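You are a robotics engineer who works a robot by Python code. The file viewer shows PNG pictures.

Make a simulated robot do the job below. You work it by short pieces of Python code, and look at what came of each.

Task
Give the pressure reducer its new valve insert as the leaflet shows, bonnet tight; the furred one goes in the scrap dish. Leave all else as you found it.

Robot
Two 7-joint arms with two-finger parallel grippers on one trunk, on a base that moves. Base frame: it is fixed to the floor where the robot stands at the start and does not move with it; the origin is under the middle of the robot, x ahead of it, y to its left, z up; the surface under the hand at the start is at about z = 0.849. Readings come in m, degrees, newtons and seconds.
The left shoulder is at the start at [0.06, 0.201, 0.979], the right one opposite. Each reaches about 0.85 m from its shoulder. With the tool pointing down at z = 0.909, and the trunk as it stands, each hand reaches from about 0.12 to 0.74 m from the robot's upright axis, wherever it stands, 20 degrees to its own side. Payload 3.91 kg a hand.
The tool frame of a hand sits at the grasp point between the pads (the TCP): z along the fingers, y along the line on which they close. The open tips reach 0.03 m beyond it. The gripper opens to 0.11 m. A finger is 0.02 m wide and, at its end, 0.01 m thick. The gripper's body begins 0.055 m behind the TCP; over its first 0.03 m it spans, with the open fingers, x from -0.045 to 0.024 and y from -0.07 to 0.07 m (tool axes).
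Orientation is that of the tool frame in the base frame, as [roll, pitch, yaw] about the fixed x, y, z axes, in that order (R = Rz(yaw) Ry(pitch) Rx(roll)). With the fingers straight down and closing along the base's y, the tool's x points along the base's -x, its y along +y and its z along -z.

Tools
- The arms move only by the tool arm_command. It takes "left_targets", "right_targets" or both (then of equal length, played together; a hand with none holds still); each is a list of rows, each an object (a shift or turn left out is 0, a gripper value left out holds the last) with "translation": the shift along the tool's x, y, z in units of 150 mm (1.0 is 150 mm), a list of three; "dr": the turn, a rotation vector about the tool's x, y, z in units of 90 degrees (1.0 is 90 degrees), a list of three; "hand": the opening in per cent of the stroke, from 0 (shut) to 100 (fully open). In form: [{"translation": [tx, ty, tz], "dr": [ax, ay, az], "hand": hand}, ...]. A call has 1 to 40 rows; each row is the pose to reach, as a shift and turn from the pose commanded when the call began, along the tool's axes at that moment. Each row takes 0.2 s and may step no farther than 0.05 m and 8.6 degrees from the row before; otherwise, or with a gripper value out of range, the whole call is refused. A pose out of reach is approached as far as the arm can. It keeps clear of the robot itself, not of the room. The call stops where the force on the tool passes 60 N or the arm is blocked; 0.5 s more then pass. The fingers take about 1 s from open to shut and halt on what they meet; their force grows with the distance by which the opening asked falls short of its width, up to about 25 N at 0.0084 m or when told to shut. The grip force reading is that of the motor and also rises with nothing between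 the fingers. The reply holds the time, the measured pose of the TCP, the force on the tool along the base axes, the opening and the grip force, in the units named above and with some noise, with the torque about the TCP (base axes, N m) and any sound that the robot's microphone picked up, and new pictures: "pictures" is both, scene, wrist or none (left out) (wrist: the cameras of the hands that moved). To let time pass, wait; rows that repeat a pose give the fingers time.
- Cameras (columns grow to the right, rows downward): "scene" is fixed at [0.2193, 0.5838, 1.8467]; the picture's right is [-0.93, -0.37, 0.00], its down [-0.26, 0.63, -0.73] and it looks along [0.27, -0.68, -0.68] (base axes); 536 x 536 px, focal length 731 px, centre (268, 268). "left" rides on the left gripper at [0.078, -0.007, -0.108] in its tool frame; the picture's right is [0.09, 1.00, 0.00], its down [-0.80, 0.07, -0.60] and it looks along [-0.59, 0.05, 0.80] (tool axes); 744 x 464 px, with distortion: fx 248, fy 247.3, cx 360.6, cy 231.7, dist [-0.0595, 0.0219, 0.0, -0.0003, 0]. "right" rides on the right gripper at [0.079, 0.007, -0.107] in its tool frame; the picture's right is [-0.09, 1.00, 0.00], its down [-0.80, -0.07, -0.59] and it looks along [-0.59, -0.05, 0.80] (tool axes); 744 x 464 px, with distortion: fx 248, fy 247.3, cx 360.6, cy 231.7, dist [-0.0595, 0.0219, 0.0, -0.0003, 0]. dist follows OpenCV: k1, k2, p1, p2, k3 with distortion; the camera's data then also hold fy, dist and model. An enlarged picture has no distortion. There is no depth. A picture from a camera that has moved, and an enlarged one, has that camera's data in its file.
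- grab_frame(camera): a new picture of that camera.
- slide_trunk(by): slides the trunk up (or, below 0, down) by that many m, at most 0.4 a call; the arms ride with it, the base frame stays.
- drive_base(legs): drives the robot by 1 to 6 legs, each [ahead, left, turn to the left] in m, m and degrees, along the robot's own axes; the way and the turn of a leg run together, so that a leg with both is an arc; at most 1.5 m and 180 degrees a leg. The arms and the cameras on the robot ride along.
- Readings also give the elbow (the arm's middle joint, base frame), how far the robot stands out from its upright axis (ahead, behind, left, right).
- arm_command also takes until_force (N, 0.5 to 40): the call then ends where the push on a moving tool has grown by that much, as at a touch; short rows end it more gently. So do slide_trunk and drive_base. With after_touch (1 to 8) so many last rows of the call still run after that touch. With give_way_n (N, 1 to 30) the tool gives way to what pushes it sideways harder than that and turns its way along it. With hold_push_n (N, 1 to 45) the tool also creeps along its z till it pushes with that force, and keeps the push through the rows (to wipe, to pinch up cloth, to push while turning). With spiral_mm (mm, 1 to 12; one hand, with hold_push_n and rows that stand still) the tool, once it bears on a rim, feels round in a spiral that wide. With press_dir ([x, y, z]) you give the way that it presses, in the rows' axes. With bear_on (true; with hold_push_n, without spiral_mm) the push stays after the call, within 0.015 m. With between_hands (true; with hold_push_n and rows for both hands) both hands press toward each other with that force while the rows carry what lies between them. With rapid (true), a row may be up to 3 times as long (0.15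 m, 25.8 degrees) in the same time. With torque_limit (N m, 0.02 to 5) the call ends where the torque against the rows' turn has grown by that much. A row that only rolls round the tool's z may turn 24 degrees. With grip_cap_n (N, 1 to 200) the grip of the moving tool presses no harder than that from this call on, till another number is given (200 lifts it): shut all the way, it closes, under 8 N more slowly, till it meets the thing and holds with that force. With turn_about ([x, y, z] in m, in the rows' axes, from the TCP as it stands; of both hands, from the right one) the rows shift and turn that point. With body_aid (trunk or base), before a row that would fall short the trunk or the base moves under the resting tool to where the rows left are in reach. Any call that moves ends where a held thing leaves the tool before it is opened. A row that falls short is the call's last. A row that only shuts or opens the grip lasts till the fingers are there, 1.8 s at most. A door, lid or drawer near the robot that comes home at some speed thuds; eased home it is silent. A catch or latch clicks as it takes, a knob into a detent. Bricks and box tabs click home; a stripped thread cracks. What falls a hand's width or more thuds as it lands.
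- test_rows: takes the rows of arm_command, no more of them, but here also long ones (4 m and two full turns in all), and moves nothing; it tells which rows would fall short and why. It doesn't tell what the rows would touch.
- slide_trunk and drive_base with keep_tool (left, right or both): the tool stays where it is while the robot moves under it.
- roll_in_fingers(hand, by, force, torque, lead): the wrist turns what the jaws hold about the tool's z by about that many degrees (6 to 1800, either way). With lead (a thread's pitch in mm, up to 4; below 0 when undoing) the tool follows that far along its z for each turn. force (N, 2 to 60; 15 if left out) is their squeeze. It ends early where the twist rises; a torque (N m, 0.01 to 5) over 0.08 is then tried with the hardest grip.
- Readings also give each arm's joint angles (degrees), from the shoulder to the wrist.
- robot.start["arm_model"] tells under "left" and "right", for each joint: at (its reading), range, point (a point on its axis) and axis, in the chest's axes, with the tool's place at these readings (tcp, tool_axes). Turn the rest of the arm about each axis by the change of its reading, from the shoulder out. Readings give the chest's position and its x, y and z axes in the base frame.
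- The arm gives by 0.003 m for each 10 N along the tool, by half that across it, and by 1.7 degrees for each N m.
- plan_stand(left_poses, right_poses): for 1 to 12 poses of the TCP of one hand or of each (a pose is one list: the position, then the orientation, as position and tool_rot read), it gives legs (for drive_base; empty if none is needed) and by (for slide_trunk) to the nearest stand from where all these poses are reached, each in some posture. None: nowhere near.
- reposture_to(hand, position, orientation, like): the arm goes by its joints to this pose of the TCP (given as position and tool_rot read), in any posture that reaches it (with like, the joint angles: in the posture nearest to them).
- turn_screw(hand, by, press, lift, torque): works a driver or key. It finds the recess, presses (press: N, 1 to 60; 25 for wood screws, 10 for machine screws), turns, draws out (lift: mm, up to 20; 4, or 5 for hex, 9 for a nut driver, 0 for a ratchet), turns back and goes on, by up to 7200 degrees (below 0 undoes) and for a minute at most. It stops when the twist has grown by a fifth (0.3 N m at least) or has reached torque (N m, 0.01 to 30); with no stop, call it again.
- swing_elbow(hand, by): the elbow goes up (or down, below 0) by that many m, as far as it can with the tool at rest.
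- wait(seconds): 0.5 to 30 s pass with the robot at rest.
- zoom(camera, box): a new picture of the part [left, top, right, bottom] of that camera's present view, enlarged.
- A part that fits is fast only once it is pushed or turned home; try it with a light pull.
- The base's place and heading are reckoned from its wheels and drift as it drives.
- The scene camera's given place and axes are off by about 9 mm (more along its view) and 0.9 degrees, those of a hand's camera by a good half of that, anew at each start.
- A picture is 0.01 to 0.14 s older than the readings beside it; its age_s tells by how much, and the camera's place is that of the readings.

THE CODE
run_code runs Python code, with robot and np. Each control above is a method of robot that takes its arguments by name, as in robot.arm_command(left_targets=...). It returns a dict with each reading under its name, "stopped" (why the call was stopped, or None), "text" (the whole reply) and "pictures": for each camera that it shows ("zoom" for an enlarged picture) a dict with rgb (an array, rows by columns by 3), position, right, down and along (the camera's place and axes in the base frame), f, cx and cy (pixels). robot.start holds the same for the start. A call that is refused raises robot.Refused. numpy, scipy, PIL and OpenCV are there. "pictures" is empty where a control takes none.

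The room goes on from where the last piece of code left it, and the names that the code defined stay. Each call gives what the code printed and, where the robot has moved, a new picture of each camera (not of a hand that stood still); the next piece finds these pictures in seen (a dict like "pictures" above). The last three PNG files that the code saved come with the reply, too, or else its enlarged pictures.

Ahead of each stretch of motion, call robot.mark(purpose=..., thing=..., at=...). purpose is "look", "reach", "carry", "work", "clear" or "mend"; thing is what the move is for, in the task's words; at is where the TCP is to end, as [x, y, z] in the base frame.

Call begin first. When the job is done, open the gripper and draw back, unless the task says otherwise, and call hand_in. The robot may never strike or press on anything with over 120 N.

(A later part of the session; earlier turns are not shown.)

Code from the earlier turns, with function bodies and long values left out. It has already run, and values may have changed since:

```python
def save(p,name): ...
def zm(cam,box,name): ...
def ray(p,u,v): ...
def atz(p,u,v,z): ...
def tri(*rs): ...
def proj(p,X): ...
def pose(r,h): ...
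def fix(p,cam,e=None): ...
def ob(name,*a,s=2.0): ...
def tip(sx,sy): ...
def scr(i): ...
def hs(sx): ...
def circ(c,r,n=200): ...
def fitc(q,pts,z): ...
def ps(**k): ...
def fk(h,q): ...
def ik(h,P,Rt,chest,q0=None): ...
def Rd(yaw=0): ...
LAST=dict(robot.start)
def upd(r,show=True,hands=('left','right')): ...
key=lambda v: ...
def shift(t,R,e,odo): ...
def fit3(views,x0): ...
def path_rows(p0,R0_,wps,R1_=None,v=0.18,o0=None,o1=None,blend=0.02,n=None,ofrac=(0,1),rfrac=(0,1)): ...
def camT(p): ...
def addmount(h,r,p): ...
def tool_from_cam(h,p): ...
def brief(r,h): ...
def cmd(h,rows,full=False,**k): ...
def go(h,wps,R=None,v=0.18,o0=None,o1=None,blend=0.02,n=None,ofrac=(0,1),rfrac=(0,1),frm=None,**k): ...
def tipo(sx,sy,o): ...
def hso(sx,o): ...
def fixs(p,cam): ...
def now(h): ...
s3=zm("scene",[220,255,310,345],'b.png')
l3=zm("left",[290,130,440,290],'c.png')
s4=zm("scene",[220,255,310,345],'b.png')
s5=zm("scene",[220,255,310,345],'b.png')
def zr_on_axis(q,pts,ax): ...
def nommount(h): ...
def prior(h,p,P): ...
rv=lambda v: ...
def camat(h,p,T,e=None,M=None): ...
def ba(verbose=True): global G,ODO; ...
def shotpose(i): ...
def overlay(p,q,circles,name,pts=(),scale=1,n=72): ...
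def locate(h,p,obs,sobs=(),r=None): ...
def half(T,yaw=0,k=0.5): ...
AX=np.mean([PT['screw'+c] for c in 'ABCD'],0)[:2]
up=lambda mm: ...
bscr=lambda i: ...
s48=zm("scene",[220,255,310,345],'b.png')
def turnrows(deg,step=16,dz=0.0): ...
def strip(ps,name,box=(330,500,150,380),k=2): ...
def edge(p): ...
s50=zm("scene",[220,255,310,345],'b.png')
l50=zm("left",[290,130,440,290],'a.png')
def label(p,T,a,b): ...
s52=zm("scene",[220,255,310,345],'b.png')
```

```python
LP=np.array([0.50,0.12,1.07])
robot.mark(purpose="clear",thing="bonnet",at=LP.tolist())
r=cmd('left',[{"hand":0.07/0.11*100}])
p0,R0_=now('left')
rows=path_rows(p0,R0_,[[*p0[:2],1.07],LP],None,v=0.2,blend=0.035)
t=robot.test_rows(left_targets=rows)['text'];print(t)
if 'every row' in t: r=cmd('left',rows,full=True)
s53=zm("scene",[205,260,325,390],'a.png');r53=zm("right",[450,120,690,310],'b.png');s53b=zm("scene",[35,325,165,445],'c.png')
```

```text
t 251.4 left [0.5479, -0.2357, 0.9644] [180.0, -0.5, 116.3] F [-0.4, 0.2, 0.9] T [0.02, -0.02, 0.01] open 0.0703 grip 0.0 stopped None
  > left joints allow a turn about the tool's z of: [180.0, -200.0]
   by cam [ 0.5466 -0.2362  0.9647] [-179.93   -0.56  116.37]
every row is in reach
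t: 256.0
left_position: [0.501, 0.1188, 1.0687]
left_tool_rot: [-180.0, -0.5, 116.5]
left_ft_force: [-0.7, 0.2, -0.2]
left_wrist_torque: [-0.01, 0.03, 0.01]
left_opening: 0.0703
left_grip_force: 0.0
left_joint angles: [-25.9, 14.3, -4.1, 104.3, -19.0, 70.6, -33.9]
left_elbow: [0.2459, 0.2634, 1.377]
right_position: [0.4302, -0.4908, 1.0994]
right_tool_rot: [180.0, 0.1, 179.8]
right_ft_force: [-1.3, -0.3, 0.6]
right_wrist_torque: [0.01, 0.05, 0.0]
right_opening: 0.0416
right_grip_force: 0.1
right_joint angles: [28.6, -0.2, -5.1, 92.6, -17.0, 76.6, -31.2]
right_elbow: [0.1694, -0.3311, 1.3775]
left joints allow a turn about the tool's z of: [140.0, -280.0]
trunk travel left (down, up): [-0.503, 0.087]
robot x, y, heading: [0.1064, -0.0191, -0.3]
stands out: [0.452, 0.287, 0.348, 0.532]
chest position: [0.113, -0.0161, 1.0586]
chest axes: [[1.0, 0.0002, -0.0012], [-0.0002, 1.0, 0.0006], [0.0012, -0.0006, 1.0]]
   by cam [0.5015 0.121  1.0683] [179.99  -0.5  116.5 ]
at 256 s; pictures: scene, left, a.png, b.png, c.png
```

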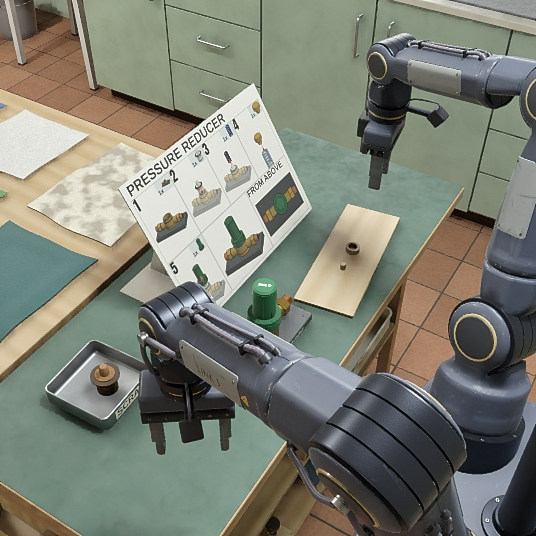

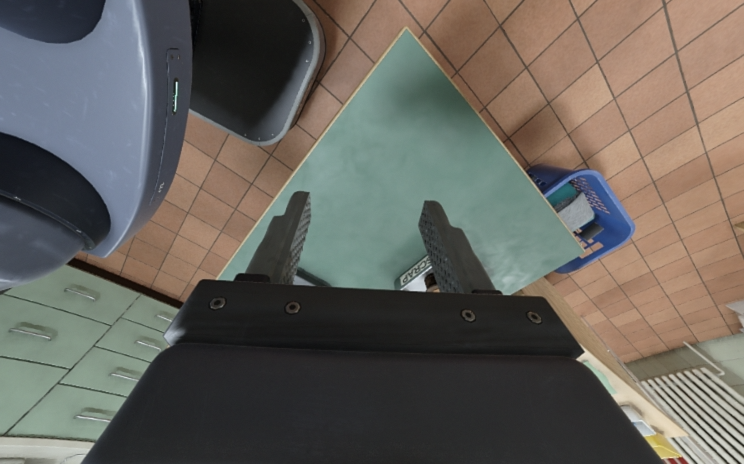

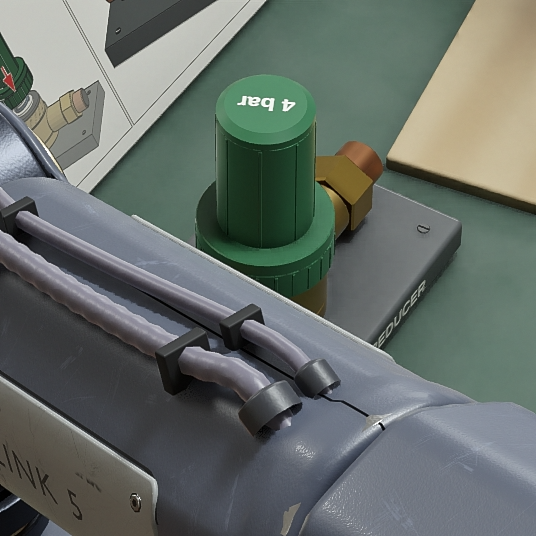

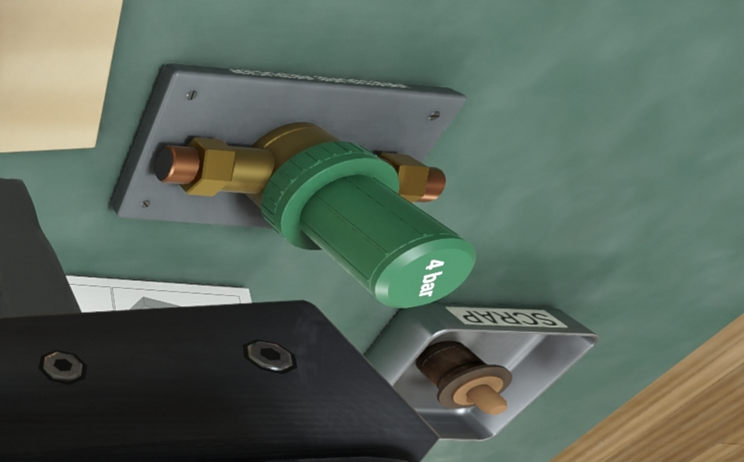

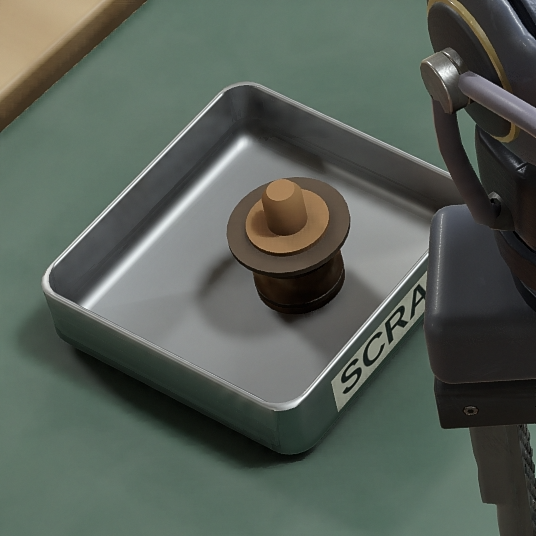

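Request:
hand_in()

```text
Handed in.
```

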